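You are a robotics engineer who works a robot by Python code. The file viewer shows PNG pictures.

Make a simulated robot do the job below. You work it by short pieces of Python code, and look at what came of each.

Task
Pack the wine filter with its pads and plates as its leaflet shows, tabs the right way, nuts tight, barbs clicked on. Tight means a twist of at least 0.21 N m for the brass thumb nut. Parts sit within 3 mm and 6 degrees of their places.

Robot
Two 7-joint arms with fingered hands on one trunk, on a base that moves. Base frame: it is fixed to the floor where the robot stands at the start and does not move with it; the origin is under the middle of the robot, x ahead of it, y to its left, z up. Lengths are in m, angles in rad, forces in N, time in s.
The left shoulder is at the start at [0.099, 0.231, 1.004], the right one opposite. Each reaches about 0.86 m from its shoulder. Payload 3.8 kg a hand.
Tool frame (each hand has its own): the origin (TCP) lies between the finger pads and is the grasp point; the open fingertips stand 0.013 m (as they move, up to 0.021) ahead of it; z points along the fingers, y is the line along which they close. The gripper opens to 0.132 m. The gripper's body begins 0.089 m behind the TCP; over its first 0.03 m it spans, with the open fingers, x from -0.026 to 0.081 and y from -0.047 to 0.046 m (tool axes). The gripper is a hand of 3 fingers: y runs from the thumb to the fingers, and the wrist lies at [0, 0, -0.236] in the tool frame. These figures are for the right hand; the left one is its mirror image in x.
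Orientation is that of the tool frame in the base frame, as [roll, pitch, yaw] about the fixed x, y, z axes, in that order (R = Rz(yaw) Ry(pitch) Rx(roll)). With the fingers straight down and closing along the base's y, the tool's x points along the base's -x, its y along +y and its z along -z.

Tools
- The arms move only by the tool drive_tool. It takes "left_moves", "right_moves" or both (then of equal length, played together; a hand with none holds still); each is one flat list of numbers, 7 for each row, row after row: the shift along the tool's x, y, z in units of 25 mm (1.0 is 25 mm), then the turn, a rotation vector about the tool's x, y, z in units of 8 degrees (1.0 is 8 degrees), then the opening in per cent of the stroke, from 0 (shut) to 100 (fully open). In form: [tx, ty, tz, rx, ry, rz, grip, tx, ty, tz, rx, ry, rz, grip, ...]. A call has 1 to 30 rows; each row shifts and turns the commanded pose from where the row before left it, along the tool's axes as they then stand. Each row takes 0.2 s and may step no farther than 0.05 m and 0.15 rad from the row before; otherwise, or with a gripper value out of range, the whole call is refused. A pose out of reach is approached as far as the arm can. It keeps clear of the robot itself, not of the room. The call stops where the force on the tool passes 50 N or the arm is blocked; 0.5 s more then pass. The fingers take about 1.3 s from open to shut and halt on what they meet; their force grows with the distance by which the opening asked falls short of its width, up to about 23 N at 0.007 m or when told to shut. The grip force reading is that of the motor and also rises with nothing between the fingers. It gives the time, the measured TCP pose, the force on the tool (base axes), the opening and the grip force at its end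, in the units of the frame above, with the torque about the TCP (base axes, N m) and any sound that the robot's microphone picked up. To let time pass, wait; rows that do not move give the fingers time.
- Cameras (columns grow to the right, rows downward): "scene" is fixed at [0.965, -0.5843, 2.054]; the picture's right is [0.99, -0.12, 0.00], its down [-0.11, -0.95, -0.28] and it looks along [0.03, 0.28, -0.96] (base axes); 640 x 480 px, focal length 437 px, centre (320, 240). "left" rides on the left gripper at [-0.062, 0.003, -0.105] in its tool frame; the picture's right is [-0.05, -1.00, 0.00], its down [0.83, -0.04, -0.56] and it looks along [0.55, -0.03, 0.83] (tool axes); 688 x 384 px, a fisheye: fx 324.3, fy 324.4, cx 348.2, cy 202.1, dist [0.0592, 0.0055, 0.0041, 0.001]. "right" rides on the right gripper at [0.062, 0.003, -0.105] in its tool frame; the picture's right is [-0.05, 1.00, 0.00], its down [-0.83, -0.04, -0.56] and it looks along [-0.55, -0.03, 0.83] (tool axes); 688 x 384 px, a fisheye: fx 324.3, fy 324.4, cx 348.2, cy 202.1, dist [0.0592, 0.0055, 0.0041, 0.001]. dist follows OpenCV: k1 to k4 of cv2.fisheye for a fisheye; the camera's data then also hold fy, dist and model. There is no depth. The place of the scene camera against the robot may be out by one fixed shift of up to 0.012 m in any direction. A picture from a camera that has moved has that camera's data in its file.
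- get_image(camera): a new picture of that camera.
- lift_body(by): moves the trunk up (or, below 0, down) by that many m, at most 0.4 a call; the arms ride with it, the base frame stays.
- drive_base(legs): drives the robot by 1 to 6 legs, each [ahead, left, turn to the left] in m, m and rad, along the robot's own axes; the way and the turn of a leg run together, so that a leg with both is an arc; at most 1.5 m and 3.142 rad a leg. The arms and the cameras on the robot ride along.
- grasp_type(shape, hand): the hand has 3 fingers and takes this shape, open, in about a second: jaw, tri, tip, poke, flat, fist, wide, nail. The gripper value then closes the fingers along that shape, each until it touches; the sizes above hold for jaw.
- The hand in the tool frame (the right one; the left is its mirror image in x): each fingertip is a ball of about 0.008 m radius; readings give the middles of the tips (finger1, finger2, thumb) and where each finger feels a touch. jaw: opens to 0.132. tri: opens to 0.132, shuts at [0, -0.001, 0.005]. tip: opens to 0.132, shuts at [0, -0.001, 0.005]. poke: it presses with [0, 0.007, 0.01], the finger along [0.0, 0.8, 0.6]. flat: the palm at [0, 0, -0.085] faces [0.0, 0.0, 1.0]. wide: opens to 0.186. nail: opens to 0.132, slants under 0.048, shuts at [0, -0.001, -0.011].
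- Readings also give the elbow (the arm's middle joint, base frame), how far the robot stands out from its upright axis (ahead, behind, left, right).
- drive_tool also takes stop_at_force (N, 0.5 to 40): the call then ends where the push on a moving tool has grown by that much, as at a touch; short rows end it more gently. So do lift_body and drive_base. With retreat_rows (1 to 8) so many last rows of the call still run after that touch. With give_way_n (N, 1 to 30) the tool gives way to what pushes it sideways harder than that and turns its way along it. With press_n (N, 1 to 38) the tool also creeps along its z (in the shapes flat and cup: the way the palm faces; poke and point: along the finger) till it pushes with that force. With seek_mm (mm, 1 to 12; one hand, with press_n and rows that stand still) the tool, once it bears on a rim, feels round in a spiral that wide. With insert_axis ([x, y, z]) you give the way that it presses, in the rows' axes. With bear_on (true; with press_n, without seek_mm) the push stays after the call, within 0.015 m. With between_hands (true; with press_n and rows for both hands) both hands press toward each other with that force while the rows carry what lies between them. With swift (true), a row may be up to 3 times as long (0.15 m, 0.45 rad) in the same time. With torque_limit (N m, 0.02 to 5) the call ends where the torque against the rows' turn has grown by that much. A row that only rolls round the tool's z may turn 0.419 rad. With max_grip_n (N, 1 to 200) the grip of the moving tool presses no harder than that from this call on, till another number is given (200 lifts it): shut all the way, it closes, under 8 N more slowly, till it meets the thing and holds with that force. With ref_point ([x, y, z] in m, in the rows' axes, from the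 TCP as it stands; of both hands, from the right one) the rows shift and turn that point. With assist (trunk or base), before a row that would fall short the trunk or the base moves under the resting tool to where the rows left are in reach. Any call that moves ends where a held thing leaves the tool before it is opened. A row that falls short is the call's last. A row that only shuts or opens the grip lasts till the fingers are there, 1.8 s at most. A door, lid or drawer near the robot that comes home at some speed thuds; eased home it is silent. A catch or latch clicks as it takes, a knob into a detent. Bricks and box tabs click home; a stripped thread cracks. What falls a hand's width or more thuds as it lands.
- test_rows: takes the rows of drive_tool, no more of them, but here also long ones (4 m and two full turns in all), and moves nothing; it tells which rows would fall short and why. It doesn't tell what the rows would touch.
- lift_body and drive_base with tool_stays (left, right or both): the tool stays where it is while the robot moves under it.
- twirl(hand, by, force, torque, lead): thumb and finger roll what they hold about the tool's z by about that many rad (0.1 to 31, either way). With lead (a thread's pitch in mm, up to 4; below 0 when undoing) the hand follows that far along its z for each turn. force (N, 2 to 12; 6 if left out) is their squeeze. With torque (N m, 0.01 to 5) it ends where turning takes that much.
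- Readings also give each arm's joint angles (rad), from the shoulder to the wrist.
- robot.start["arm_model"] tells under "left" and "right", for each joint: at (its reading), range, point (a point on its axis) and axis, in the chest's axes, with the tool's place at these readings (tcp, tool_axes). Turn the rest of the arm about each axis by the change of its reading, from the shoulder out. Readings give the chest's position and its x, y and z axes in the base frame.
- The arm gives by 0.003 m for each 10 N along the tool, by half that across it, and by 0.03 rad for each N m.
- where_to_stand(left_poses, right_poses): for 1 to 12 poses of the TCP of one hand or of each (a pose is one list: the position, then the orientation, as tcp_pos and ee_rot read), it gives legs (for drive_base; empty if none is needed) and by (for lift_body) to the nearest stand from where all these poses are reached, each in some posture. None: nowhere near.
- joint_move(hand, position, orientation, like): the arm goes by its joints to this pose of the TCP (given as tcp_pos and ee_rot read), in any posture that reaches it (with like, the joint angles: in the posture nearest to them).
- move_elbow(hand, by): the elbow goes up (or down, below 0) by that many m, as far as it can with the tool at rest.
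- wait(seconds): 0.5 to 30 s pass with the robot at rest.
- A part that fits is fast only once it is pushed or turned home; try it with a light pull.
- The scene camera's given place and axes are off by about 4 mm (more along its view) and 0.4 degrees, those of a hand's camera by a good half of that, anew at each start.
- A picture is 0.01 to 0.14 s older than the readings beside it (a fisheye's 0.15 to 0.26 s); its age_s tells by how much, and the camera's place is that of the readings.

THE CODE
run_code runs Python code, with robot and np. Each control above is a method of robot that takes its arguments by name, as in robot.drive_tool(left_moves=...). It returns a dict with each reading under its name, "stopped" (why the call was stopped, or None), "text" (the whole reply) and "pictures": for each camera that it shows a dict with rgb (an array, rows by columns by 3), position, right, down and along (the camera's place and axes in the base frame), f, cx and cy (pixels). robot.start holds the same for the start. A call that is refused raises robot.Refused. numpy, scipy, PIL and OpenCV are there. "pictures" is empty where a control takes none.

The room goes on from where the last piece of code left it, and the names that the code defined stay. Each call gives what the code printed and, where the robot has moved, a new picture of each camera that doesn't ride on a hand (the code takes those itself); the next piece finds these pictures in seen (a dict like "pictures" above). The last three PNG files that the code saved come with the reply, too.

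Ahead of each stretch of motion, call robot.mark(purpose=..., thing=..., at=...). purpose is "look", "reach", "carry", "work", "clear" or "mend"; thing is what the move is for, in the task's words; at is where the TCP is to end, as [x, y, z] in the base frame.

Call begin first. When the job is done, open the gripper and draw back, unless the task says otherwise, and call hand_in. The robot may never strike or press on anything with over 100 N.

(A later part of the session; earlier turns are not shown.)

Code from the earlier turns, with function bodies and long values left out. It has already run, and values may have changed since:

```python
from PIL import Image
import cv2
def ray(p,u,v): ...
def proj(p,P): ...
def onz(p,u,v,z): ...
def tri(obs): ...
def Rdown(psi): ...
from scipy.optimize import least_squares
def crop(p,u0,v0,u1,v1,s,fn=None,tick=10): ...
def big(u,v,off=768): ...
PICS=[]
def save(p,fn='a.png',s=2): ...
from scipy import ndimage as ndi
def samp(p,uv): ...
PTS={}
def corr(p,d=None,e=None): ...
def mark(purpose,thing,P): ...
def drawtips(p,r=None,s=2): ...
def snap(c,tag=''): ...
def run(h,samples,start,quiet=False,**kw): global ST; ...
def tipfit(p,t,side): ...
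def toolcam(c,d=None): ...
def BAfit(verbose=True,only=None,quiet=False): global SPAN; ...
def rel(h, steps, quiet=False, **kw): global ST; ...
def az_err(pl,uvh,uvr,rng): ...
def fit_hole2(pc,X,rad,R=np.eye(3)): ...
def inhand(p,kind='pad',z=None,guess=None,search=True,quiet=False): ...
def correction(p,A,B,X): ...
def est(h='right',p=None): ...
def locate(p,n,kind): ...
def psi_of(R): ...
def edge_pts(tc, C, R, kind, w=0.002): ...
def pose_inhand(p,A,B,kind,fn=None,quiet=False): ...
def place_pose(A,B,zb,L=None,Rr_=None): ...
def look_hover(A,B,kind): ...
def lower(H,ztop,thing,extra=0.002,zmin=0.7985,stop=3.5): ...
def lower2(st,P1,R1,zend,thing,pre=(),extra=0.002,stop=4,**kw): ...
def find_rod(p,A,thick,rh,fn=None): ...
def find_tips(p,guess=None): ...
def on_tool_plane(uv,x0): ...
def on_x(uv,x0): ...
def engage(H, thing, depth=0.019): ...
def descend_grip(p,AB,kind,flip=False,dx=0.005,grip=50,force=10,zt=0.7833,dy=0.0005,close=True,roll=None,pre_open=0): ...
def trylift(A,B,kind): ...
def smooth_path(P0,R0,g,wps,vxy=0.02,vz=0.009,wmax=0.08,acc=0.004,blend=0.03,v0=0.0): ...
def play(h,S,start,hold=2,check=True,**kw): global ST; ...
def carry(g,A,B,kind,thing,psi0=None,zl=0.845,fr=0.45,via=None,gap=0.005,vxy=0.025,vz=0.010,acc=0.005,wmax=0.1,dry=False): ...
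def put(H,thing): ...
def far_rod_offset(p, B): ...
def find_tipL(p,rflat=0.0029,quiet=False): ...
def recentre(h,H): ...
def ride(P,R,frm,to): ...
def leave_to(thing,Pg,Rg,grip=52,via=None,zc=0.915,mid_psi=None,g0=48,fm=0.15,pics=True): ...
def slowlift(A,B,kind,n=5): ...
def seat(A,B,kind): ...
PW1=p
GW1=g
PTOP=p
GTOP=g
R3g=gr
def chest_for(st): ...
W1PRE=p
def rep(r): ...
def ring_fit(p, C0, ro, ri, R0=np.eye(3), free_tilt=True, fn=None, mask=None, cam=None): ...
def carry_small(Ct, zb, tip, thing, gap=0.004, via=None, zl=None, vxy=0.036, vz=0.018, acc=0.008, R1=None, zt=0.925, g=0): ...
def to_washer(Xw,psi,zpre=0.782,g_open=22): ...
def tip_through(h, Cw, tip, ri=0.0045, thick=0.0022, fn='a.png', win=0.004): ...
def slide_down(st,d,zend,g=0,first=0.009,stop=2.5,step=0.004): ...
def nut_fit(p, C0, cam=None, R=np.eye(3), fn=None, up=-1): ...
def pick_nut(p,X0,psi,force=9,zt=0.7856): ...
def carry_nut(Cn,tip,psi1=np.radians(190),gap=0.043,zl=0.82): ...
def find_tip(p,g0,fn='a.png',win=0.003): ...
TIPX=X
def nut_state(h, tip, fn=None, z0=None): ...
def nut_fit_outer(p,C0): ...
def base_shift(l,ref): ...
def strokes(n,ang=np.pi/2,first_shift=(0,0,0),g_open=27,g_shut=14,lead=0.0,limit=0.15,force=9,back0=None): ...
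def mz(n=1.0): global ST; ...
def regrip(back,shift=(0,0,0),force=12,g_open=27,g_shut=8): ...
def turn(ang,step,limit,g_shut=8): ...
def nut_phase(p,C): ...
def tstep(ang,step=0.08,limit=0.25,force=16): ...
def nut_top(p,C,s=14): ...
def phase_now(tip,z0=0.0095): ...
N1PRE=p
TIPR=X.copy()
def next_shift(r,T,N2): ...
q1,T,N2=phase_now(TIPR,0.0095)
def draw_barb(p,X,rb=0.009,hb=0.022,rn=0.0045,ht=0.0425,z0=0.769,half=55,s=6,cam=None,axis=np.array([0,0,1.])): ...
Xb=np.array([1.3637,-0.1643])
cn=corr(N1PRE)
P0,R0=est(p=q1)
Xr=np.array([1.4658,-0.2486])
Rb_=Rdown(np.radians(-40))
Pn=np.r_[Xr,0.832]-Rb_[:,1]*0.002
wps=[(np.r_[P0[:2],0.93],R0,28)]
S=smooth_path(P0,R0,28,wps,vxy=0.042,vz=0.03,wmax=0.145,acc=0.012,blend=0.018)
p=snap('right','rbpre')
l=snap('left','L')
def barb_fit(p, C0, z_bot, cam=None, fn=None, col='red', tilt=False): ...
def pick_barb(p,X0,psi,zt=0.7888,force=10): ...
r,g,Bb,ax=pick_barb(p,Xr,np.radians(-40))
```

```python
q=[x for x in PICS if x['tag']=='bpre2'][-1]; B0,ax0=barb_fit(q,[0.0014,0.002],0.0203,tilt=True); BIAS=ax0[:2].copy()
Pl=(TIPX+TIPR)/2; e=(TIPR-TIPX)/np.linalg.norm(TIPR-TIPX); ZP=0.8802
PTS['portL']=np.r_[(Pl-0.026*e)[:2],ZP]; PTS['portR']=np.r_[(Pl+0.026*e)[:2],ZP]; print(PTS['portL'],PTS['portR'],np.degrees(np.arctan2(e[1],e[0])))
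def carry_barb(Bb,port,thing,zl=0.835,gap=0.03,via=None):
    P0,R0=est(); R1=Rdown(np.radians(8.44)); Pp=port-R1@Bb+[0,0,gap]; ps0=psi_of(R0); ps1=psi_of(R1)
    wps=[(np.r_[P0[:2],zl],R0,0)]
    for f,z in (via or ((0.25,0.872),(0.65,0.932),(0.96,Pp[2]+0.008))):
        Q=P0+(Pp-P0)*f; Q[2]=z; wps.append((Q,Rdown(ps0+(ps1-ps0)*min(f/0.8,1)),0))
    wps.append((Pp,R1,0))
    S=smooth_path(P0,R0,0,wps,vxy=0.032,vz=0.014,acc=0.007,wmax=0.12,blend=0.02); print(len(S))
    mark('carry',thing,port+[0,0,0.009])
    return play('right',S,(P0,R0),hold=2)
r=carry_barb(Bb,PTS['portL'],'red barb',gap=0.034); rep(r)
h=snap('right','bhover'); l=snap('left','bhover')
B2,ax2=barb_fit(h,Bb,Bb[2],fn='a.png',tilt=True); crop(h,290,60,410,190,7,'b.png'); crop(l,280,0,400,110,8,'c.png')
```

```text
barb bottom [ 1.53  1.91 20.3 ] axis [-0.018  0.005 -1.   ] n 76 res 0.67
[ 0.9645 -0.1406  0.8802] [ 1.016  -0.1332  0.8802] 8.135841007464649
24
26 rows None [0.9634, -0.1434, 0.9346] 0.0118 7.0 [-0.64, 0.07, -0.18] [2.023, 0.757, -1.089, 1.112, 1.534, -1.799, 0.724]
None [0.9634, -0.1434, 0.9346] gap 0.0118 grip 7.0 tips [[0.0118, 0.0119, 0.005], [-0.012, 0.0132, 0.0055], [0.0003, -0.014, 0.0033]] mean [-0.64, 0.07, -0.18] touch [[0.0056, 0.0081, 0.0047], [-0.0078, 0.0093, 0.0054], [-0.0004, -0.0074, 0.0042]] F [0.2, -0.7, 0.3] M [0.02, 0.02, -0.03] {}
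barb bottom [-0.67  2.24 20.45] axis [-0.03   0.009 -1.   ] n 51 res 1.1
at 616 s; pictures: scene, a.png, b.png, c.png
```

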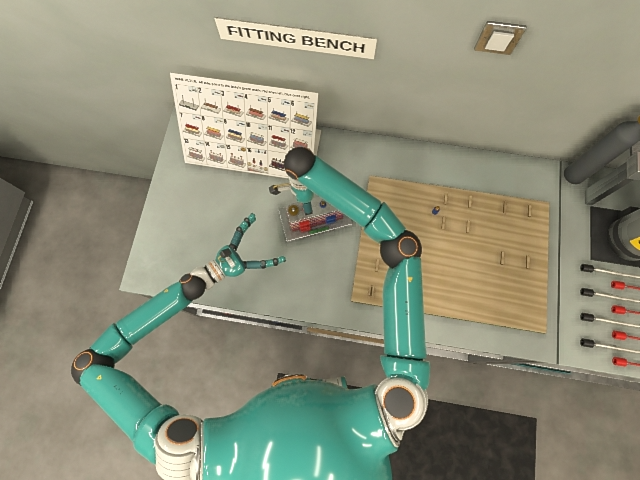

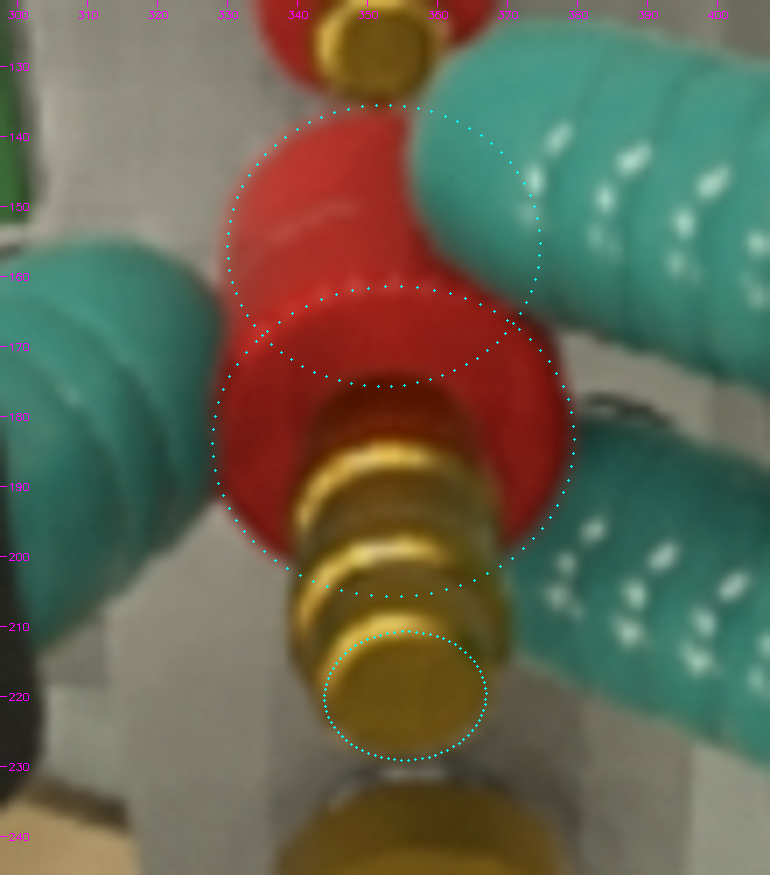

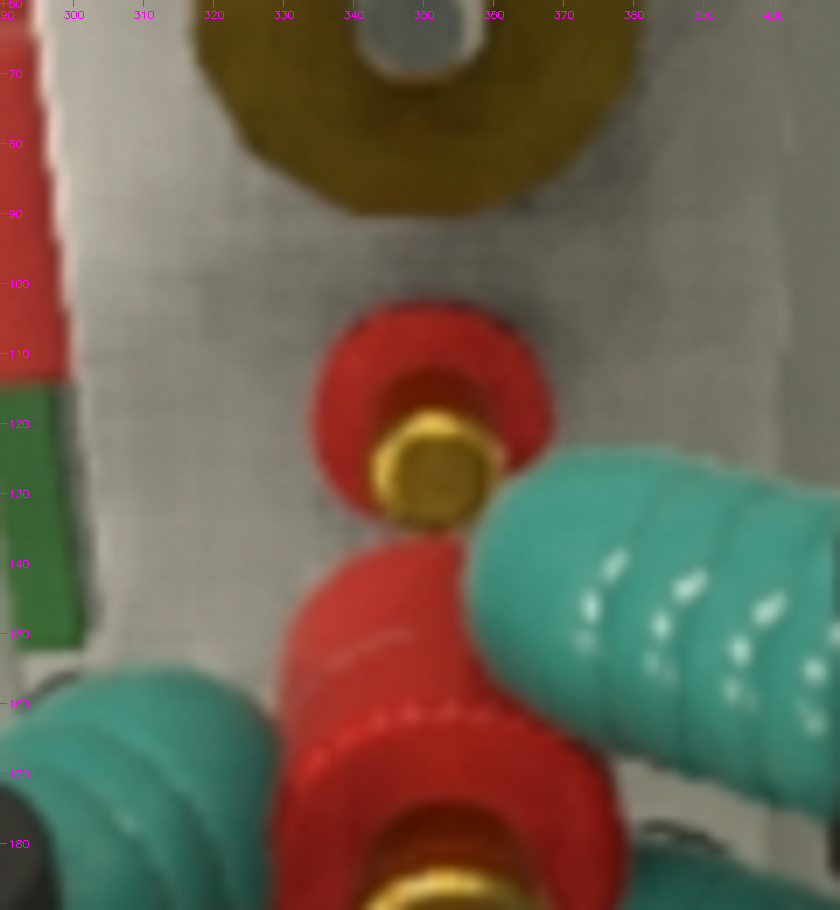

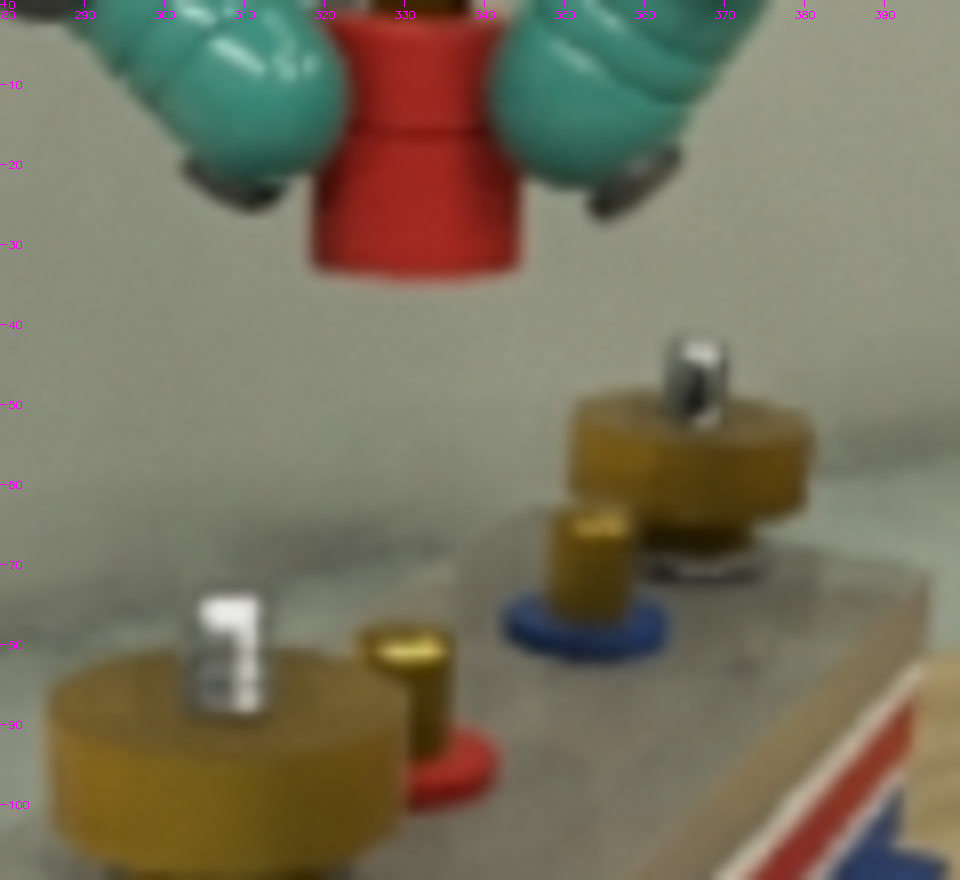

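```python
pc=corr(h); Xp=onz(pc,351.7,127.3,ZP); Xq=onz(pc,351.2,119.4,0.869); print(Xp,Xq,PTS['portL'])
Xp=np.r_[((Xp+Xq)/2)[:2],ZP]; Bb=B2.copy(); Bb[0]+=0.0001
def to_low(h,Xp,Bb,gap=0.002):
    pc=corr(h); st=(pc['TP'],pc['TR']); print('port - barb (tool)',np.round((st[1].T@(Xp-st[0])-Bb)*1000,2))
    R1=Rdown(psi_of(st[1])); P1=Xp-R1@Bb+[0,0,gap]; S=[]
    for f in (0.1,0.3,0.55,0.8,0.95,1,1,1):
        Q=st[0]+(P1-st[0])*min(f*1.8,1); Q[2]=st[0][2]+(P1[2]-st[0][2])*f; S.append((Q,R1,0))
    r=run('right',S,st,quiet=True); rep(r)
    h=snap('right','blow'); l=snap('left','blow'); pc=corr(h)
    print('barb bottom - port',np.round((pc['TP']+pc['TR']@Bb-Xp)*1000,2)); return h,l,(pc['TP'],pc['TR']),R1
h,l,st,R1=to_low(h,Xp,Bb)
crop(l,295,35,365,110,12,'a.png'); crop(h,290,80,410,210,7,'b.png')
```

```text
[ 0.9639 -0.1411  0.8802] [ 0.9636 -0.1412  0.869 ] [ 0.9645 -0.1406  0.8802]
port - barb (tool) [-0.15  0.04 34.47]
None [0.9635, -0.1433, 0.9025] gap 0.0118 grip 6.9 tips [[0.0118, 0.0119, 0.005], [-0.012, 0.0132, 0.0055], [0.0003, -0.014, 0.0033]] mean [-0.06, -0.24, -0.3] touch [[0.0059, 0.0086, 0.005], [-0.0086, 0.0092, 0.0045], [-0.0001, -0.007, 0.004]] F [0.3, 0.6, -0.7] M [0.0, 0.02, 0.02] {}
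barb bottom - port [ 0.31 -0.63  2.23]
at 618 s; pictures: scene, a.png, b.png
```

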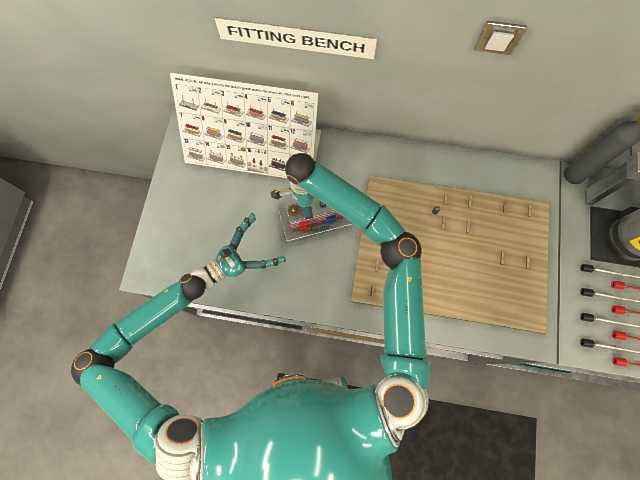

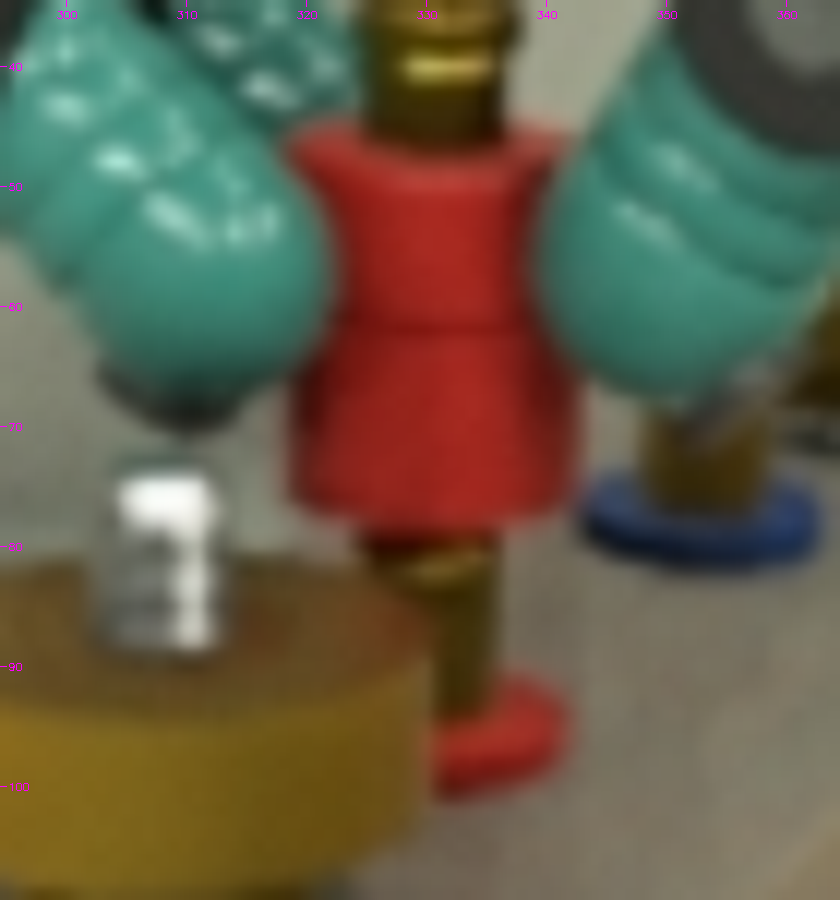

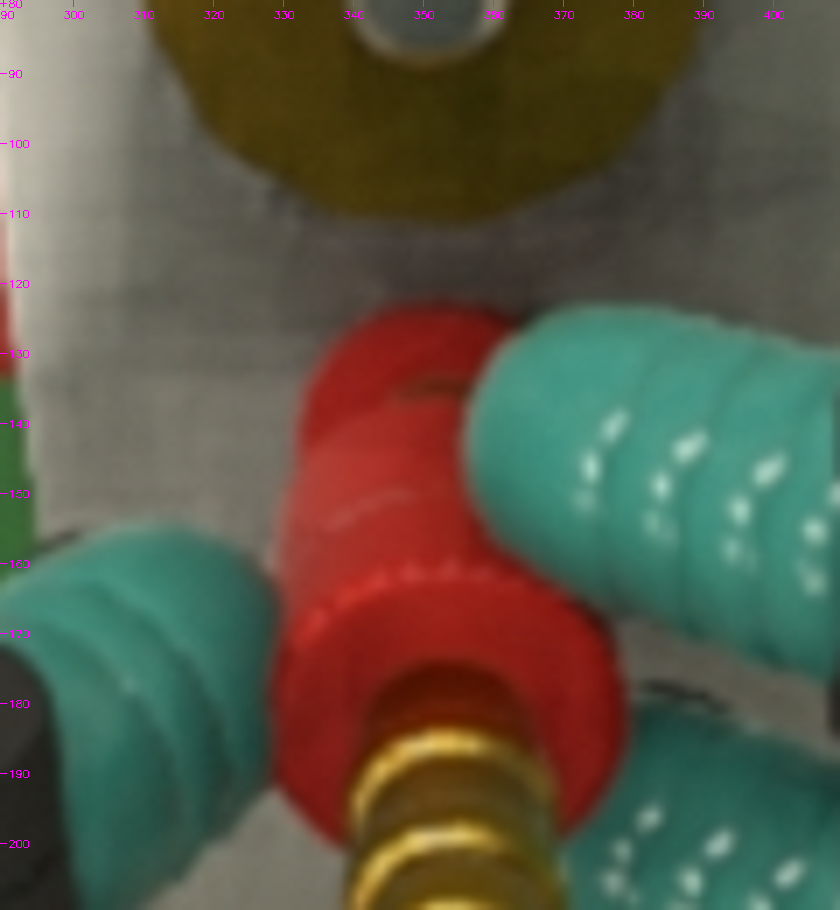

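```python
P1=st[0]+[-0.0002,0.0005,0]; Z0=st[0][2]
r=run('right',[(P1-[0,0,d],R1,0) for d in np.arange(0.001,0.0151,0.0014)],st,stop_at_force=4,max_grip_n=200,quiet=True); rep(r)
h=snap('right','bon'); l=snap('left','bon'); pc=corr(h)
print('barb bottom - port',np.round((pc['TP']+pc['TR']@Bb-Xp)*1000,2)); B3,ax3=barb_fit(h,Bb,Bb[2],tilt=True)
crop(l,295,35,365,110,12,'a.png'); crop(h,290,100,410,240,7,'b.png'); print(r['text'][-250:])
```

```text
None [0.9628, -0.1428, 0.8878] gap 0.0116 grip 23.4 tips [[0.0123, 0.0102, 0.0041], [-0.0117, 0.0124, 0.004], [0.0003, -0.013, 0.0032]] mean None touch [[0.0068, 0.0073, 0.0038], [-0.0082, 0.0088, 0.0038], [-0.0005, -0.0071, 0.0029]] F [1.9, 0.2, 1.1] M [0.0, 0.01, -0.01] {'heard': 'snap'}
barb bottom - port [  0.43  -0.42 -13.4 ]
barb bottom [ 0.07  2.42 20.45] axis [-0.036  0.011 -1.   ] n 48 res 0.49
-0.366, 0.116]
robot x, y, heading: [0.8919, -0.7766, 1.643]
stands out: [0.684, 0.28, 0.532, 0.384]
chest position: [0.8879, -0.7345, 1.0658]
chest axes: [[-0.0628, 0.8846, -0.4621], [-0.9975, -0.0707, 0.0002], [-0.0325, 0.4609, 0.8868]]
heard: snap
at 620 s; pictures: scene, a.png, b.png
```

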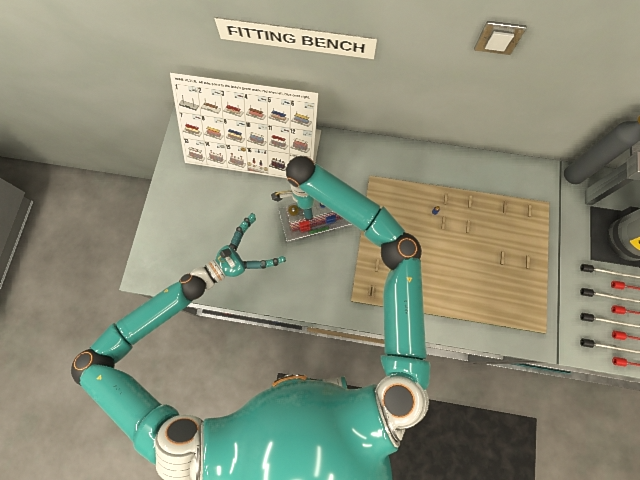

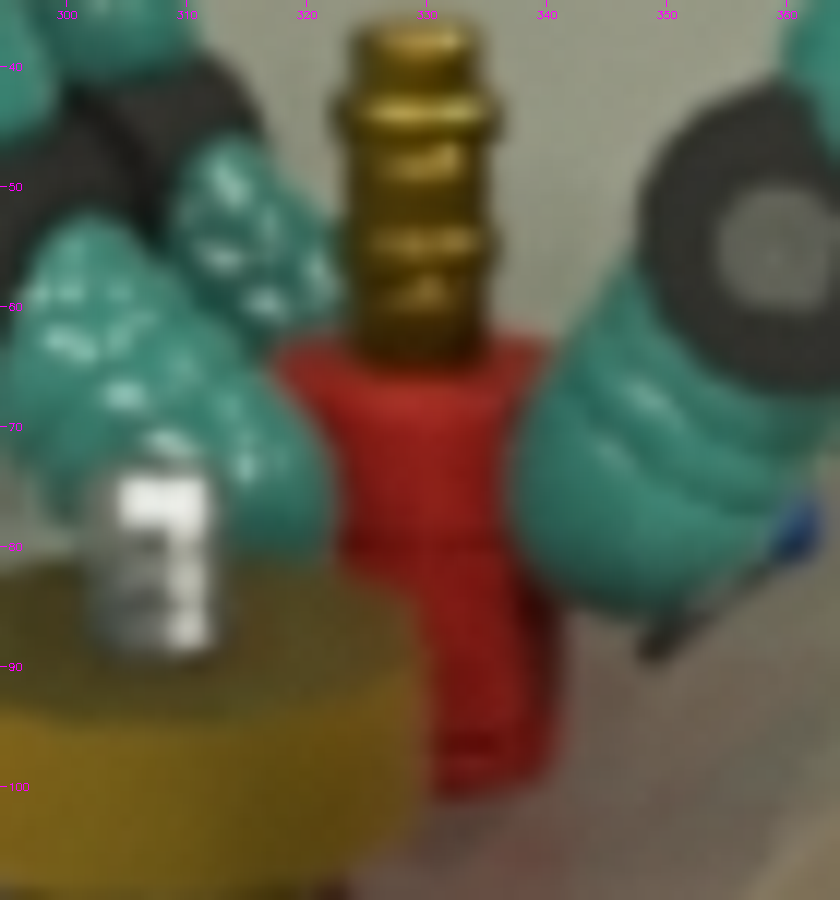

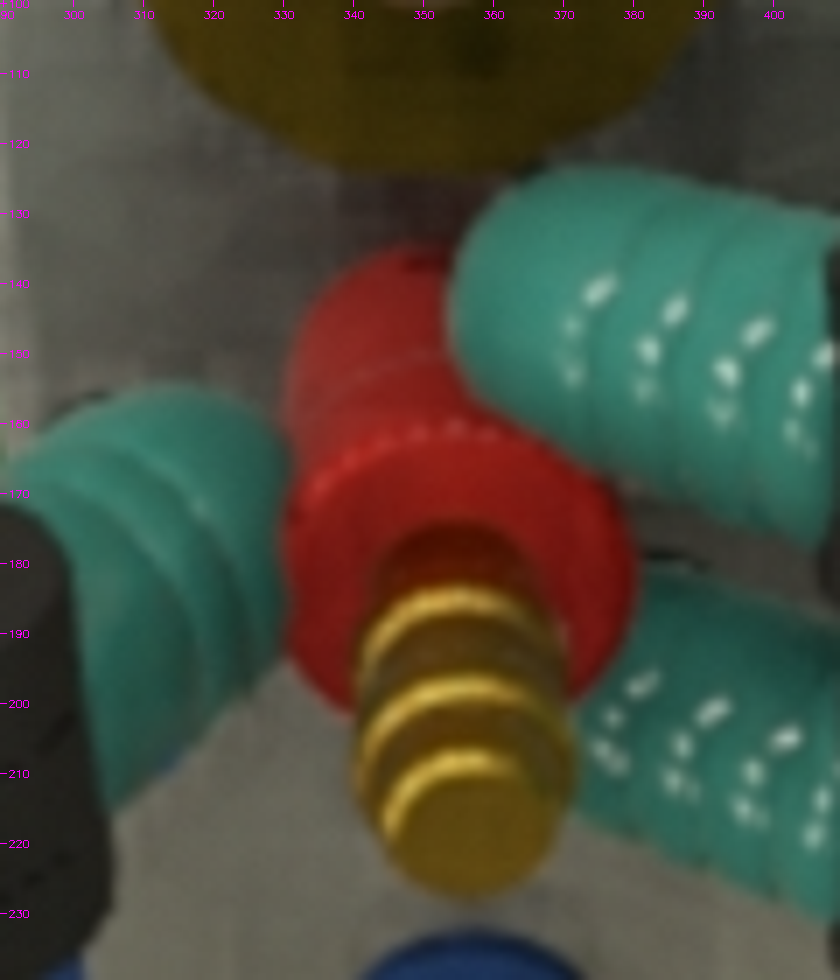

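```python
mark('work','red barb',pc['TP'])
def nozzle_v(l,u):
    col=l['rgb'][15:60,u-2:u+3].astype(float).mean(1); d=col[:,0]-col[:,2]; th=(d[:5].mean()+d.max())/2; i=np.argmax(d>th)
    return round(15+i-1+(th-d[i-1])/(d[i]-d[i-1]),2)
def press_pull(u,pull=3.0):
    l0=snap('left','pp'); r=rel('right',[(0,0,0.0007,0)]*4,stop_at_force=5,quiet=True); print('press',(r['stopped'] or '')[:20],r['right_tcp_pos'],r['right_contact_force'],r.get('heard'))
    l1=snap('left','pp'); tot=0; F=r['right_contact_force'][2]
    for k in range(6):
        d=float(np.clip((F+pull)*0.0003,0.0004,0.0016)); tot+=d
        r=rel('right',[(0,0,-d,0),(0,0,0,0),(0,0,0,0)],quiet=True); F=r['right_mean force'][2]
        print('pull',round(tot*1000,1),r['right_tcp_pos'],r['right_mean force'],r.get('heard'))
        if F<-pull+0.7 or tot>0.004: break
    l2=snap('left','pp'); print('nozzle top row',[nozzle_v(x,u) for x in (l0,l1,l2)])
    Image.fromarray(np.hstack([crop(x,u-22,15,u+22,110,9) for x in (l0,l1,l2)])).save('a.png'); return r
r=press_pull(329)
```

```text
press  [0.9628, -0.1428, 0.8874] [2.2, 0.9, 3.8] None
pull 1.6 [0.9629, -0.1429, 0.8875] [1.3, 0.61, 2.37] None
pull 3.2 [0.9629, -0.1428, 0.8877] [-0.01, 0.46, 0.72] None
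pull 4.3 [0.9629, -0.1428, 0.8879] [0.16, 0.09, -1.85] None
nozzle top row [np.float64(36.46), np.float64(37.77), np.float64(37.53)]
at 623 s; pictures: scene, a.png
```

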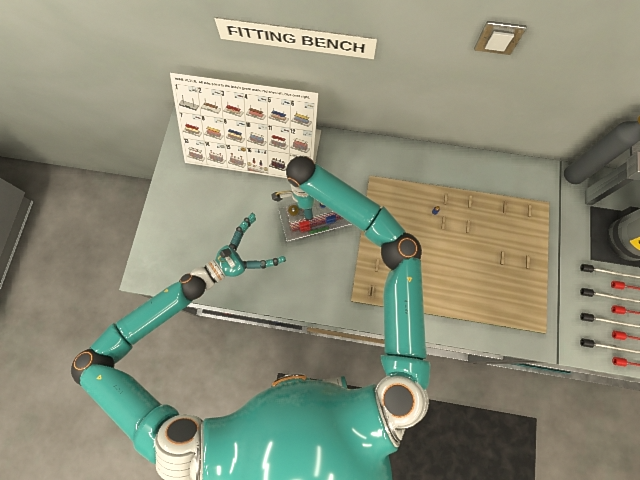

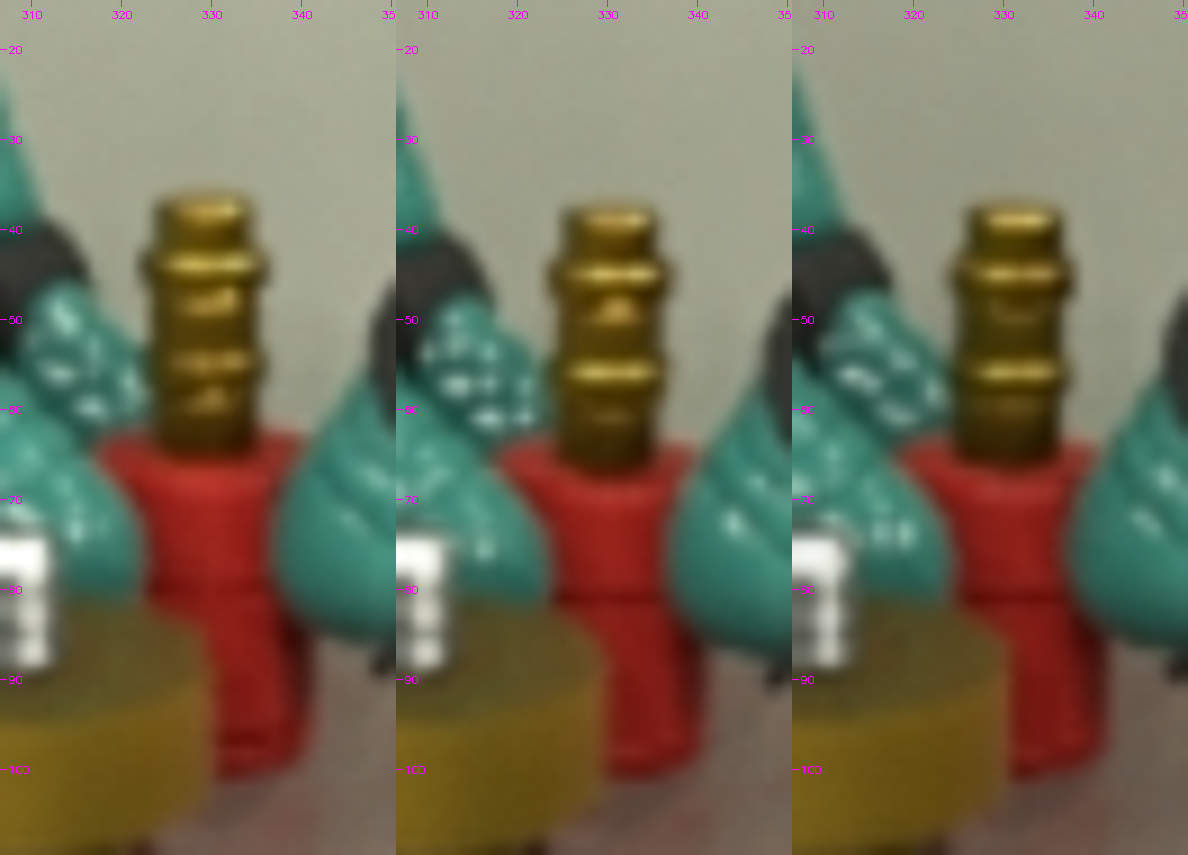

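```python
P0,R0=est()
mark('clear','red barb',[P0[0],P0[1],0.935])
r=rel('right',[(0,0,0.0005,22)],quiet=True,max_grip_n=10)
Xb=np.array([1.3632,-0.1648]); Rb_=Rdown(np.radians(-10)); Pn=np.r_[Xb,0.832]-Rb_[:,1]*0.002
wps=[(np.r_[P0[:2],0.945],R0,22)]
for f,z in ((0.35,0.928),(0.9,0.856)):
    Q=P0+(Pn-P0)*f; Q[2]=z; wps.append((Q,Rdown(psi_of(R0)+(np.radians(-10)-psi_of(R0))*f),24))
wps.append((Pn,Rb_,24))
S=smooth_path(P0,R0,22,wps,vxy=0.042,vz=0.03,wmax=0.145,acc=0.012,blend=0.018)
mark('reach','blue barb',np.r_[Xb,0.789])
r=play('right',S,(P0,R0)); rep(r)
p=snap('right','bbpre'); save(p,'a.png'); l=snap('left','L'); crop(l,240,20,420,180,6,'c.png',tick=0)
Image.fromarray(draw_barb(p,Xb,half=45,s=10,rb=0.0094)).save('b.png')
```

```text
18 rows None [1.3627, -0.1658, 0.8334] 0.0309 0.1 [0.02, -0.06, -0.04] [1.576, 1.417, -1.038, 1.075, 1.616, -1.566, 0.283]
None [1.3627, -0.1658, 0.8334] gap 0.0309 grip 0.1 tips [[0.0117, 0.0231, 0.0062], [-0.0114, 0.023, 0.005], [0.0004, -0.0245, 0.0047]] mean [0.02, -0.06, -0.04] touch None F [-0.1, -0.2, -0.3] M [0.01, 0.01, -0.01] {}
at 628 s; pictures: scene, a.png, c.png, b.png
```

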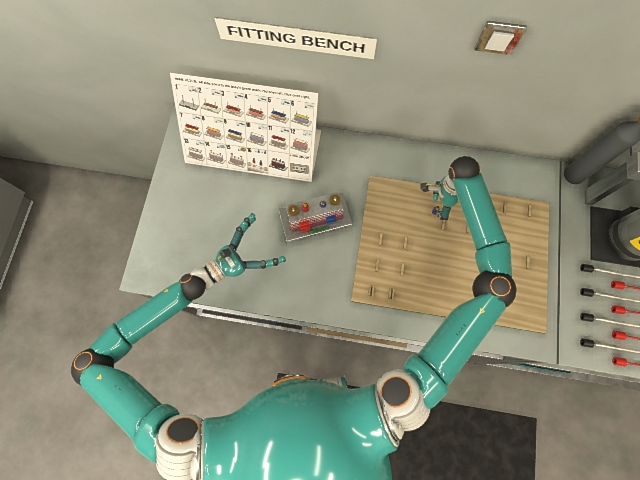

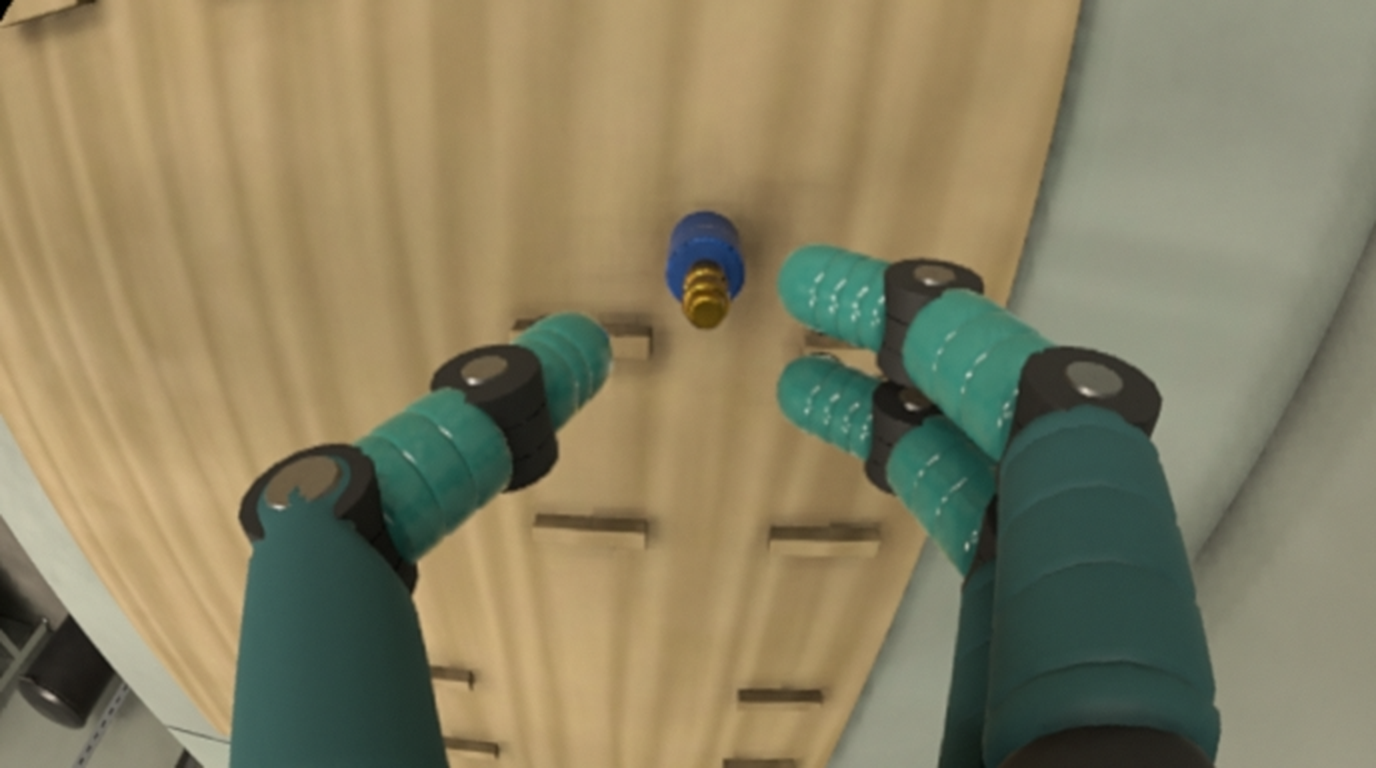

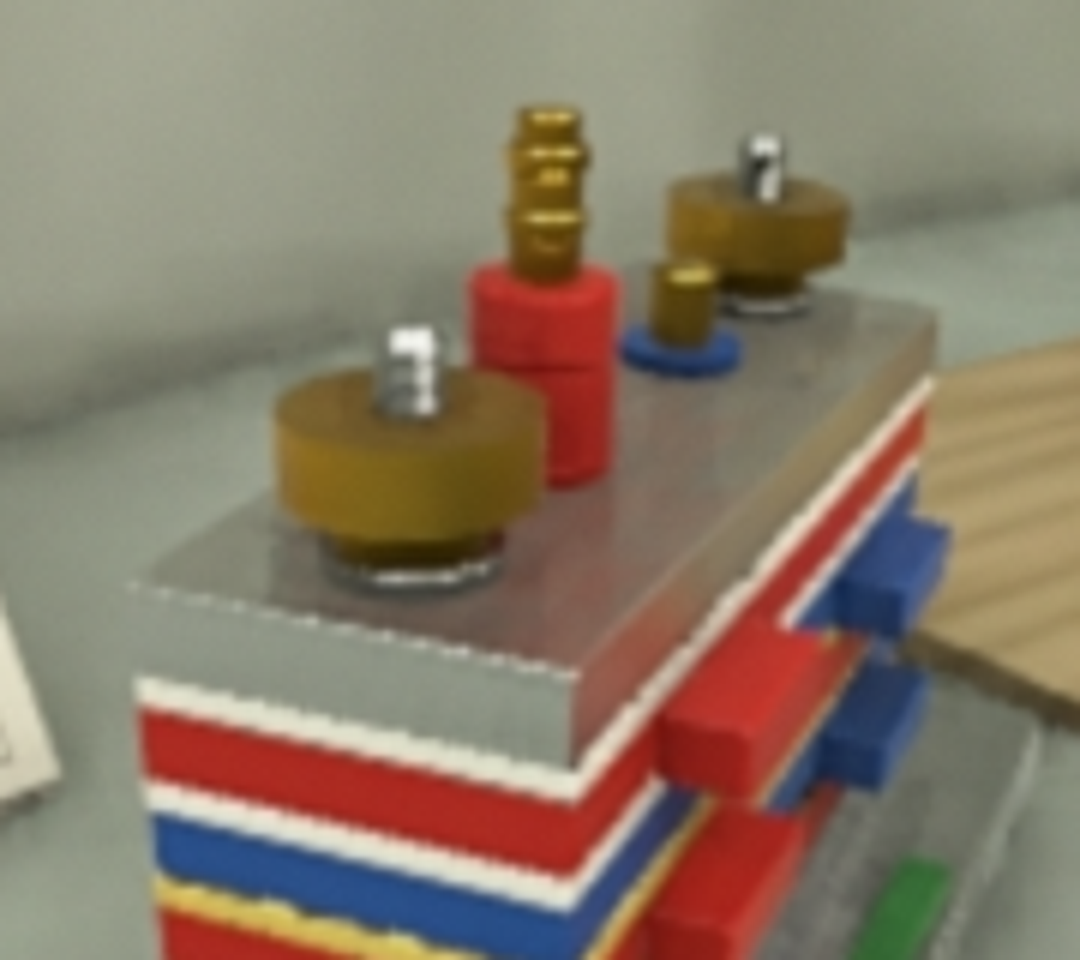

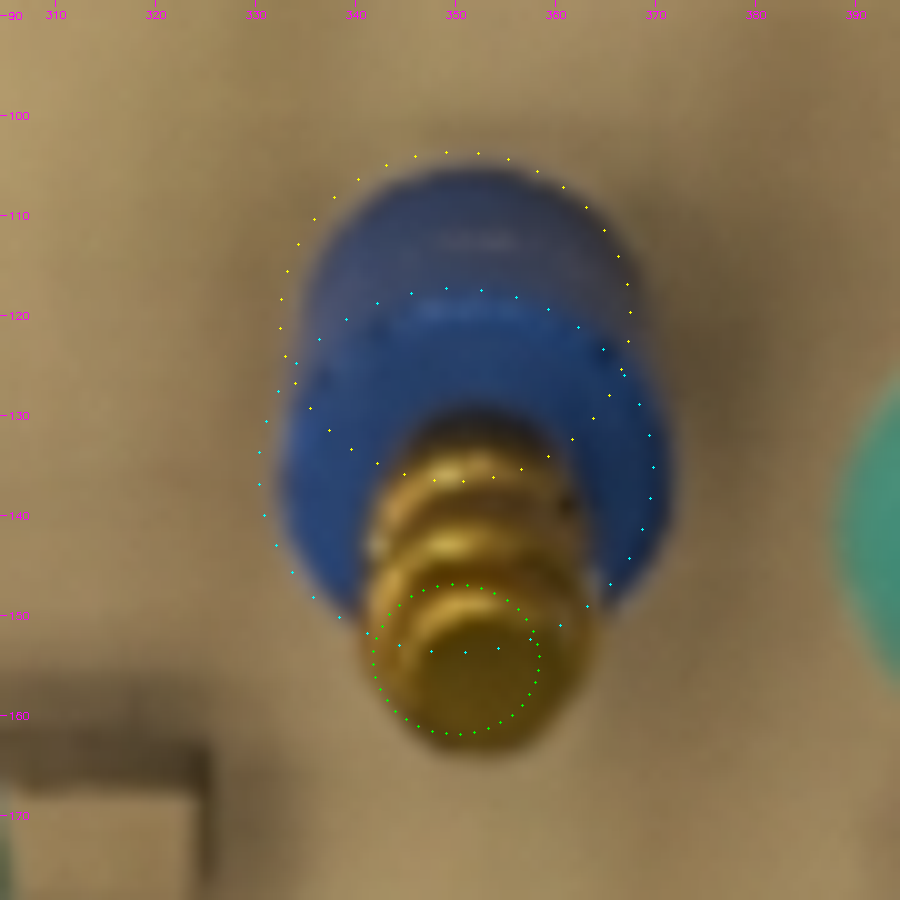

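```python
r,g,Bb,ax=pick_barb(p,Xb+np.array([0.0008,0.0008]),np.radians(-10),force=9)
```

```text
barb bottom [1364.21 -163.96  769.  ] axis [ 0.002 -0.     1.   ] n 76 res 0.8
None [1.3627, -0.1661, 0.7893] gap 0.0244 grip 0.0 tips [[0.0123, 0.0199, 0.0045], [-0.0111, 0.0202, 0.0054], [-0.0005, -0.0207, 0.0038]] mean None touch None F [-0.1, -0.4, -0.2] M [0.01, 0.01, 0.05] {}
barb bottom [-1.14  2.45 20.22] axis [-0.009  0.    -1.   ] n 67 res 0.42
None [1.3639, -0.1661, 0.7887] gap 0.0119 grip 9.2 tips [[0.0124, 0.0121, 0.0048], [-0.0117, 0.0135, 0.0048], [-0.0001, -0.0135, 0.0032]] mean None touch [[0.0072, 0.0082, 0.0043], [-0.0087, 0.0081, 0.0058], [-0.0002, -0.0072, 0.0036]] F [-0.2, 0.0, 0.2] M [-0.04, 0.01, 0.01] {}
barb bottom [-0.06  1.82 19.76] axis [-0.03   0.008 -1.   ] n 51 res 0.47
at 632 s; pictures: scene, b.png, a.png
```

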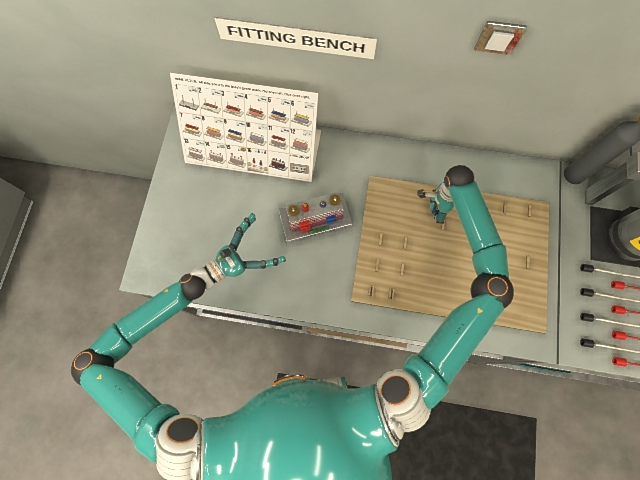

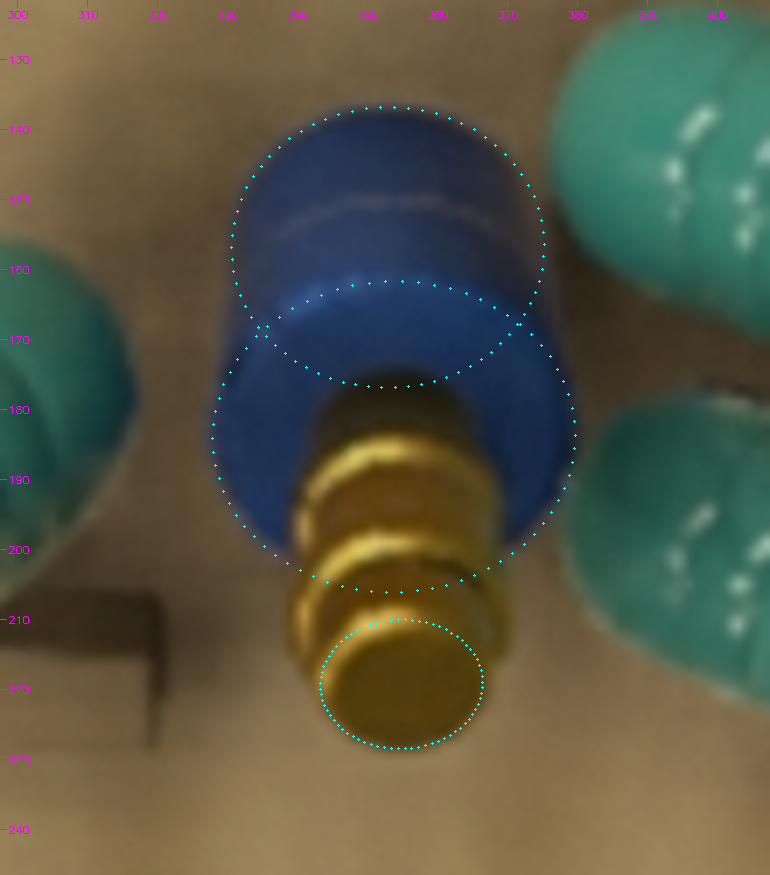

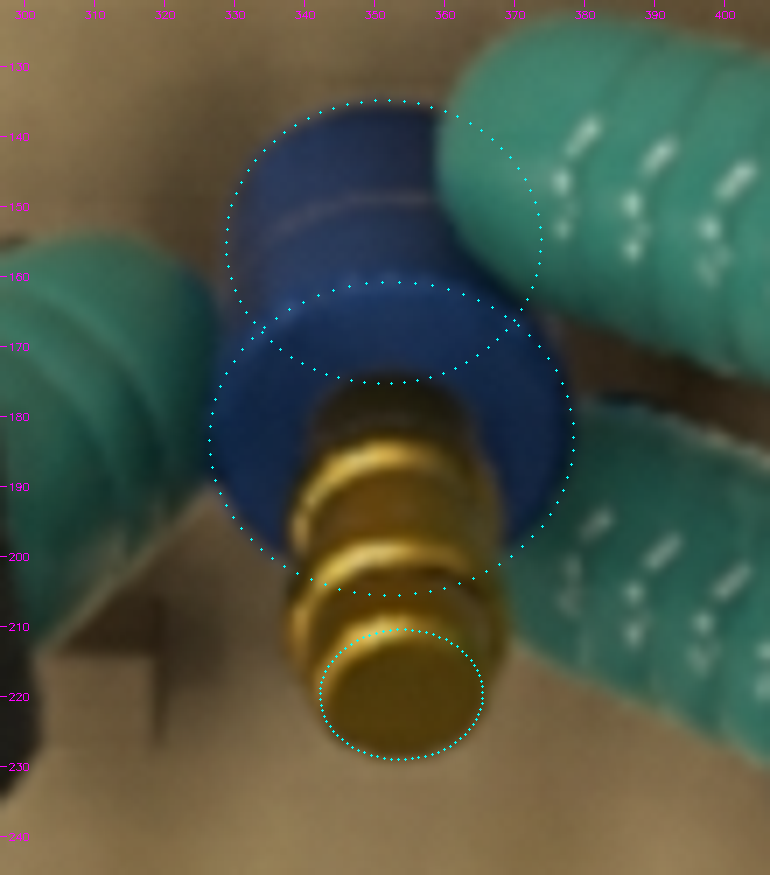

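```python
port=PTS['portR']+np.array([-0.0007,-0.0003,0])
r=carry_barb(Bb,port,'blue barb',zl=0.82,gap=0.034,via=((0.3,0.885),(0.65,0.936),(0.95,0.942))); rep(r)
h=snap('right','bhover'); l=snap('left','bhover')
B2,ax2=barb_fit(h,Bb,Bb[2],fn='a.png',tilt=True); crop(h,310,80,400,160,11,'b.png'); crop(l,300,0,400,100,9,'c.png')
```

```text
18
20 rows None [1.0139, -0.1361, 0.9339] 0.0113 8.8 [-0.34, -0.12, 0.07] [1.969, 0.853, -1.052, 1.14, 1.524, -1.813, 0.649]
None [1.0139, -0.1361, 0.9339] gap 0.0113 grip 8.8 tips [[0.0124, 0.0121, 0.0048], [-0.012, 0.0123, 0.0051], [-0.0001, -0.0135, 0.0032]] mean [-0.34, -0.12, 0.07] touch [[0.0064, 0.0078, 0.005], [-0.008, 0.0078, 0.0051], [-0.001, -0.0074, 0.0046]] F [-0.2, 0.3, -0.2] M [-0.02, -0.05, -0.03] {}
barb bottom [ 0.07  1.93 19.76] axis [-0.06   0.036 -1.   ] n 50 res 0.58
at 636 s; pictures: scene, a.png, b.png, c.png
```

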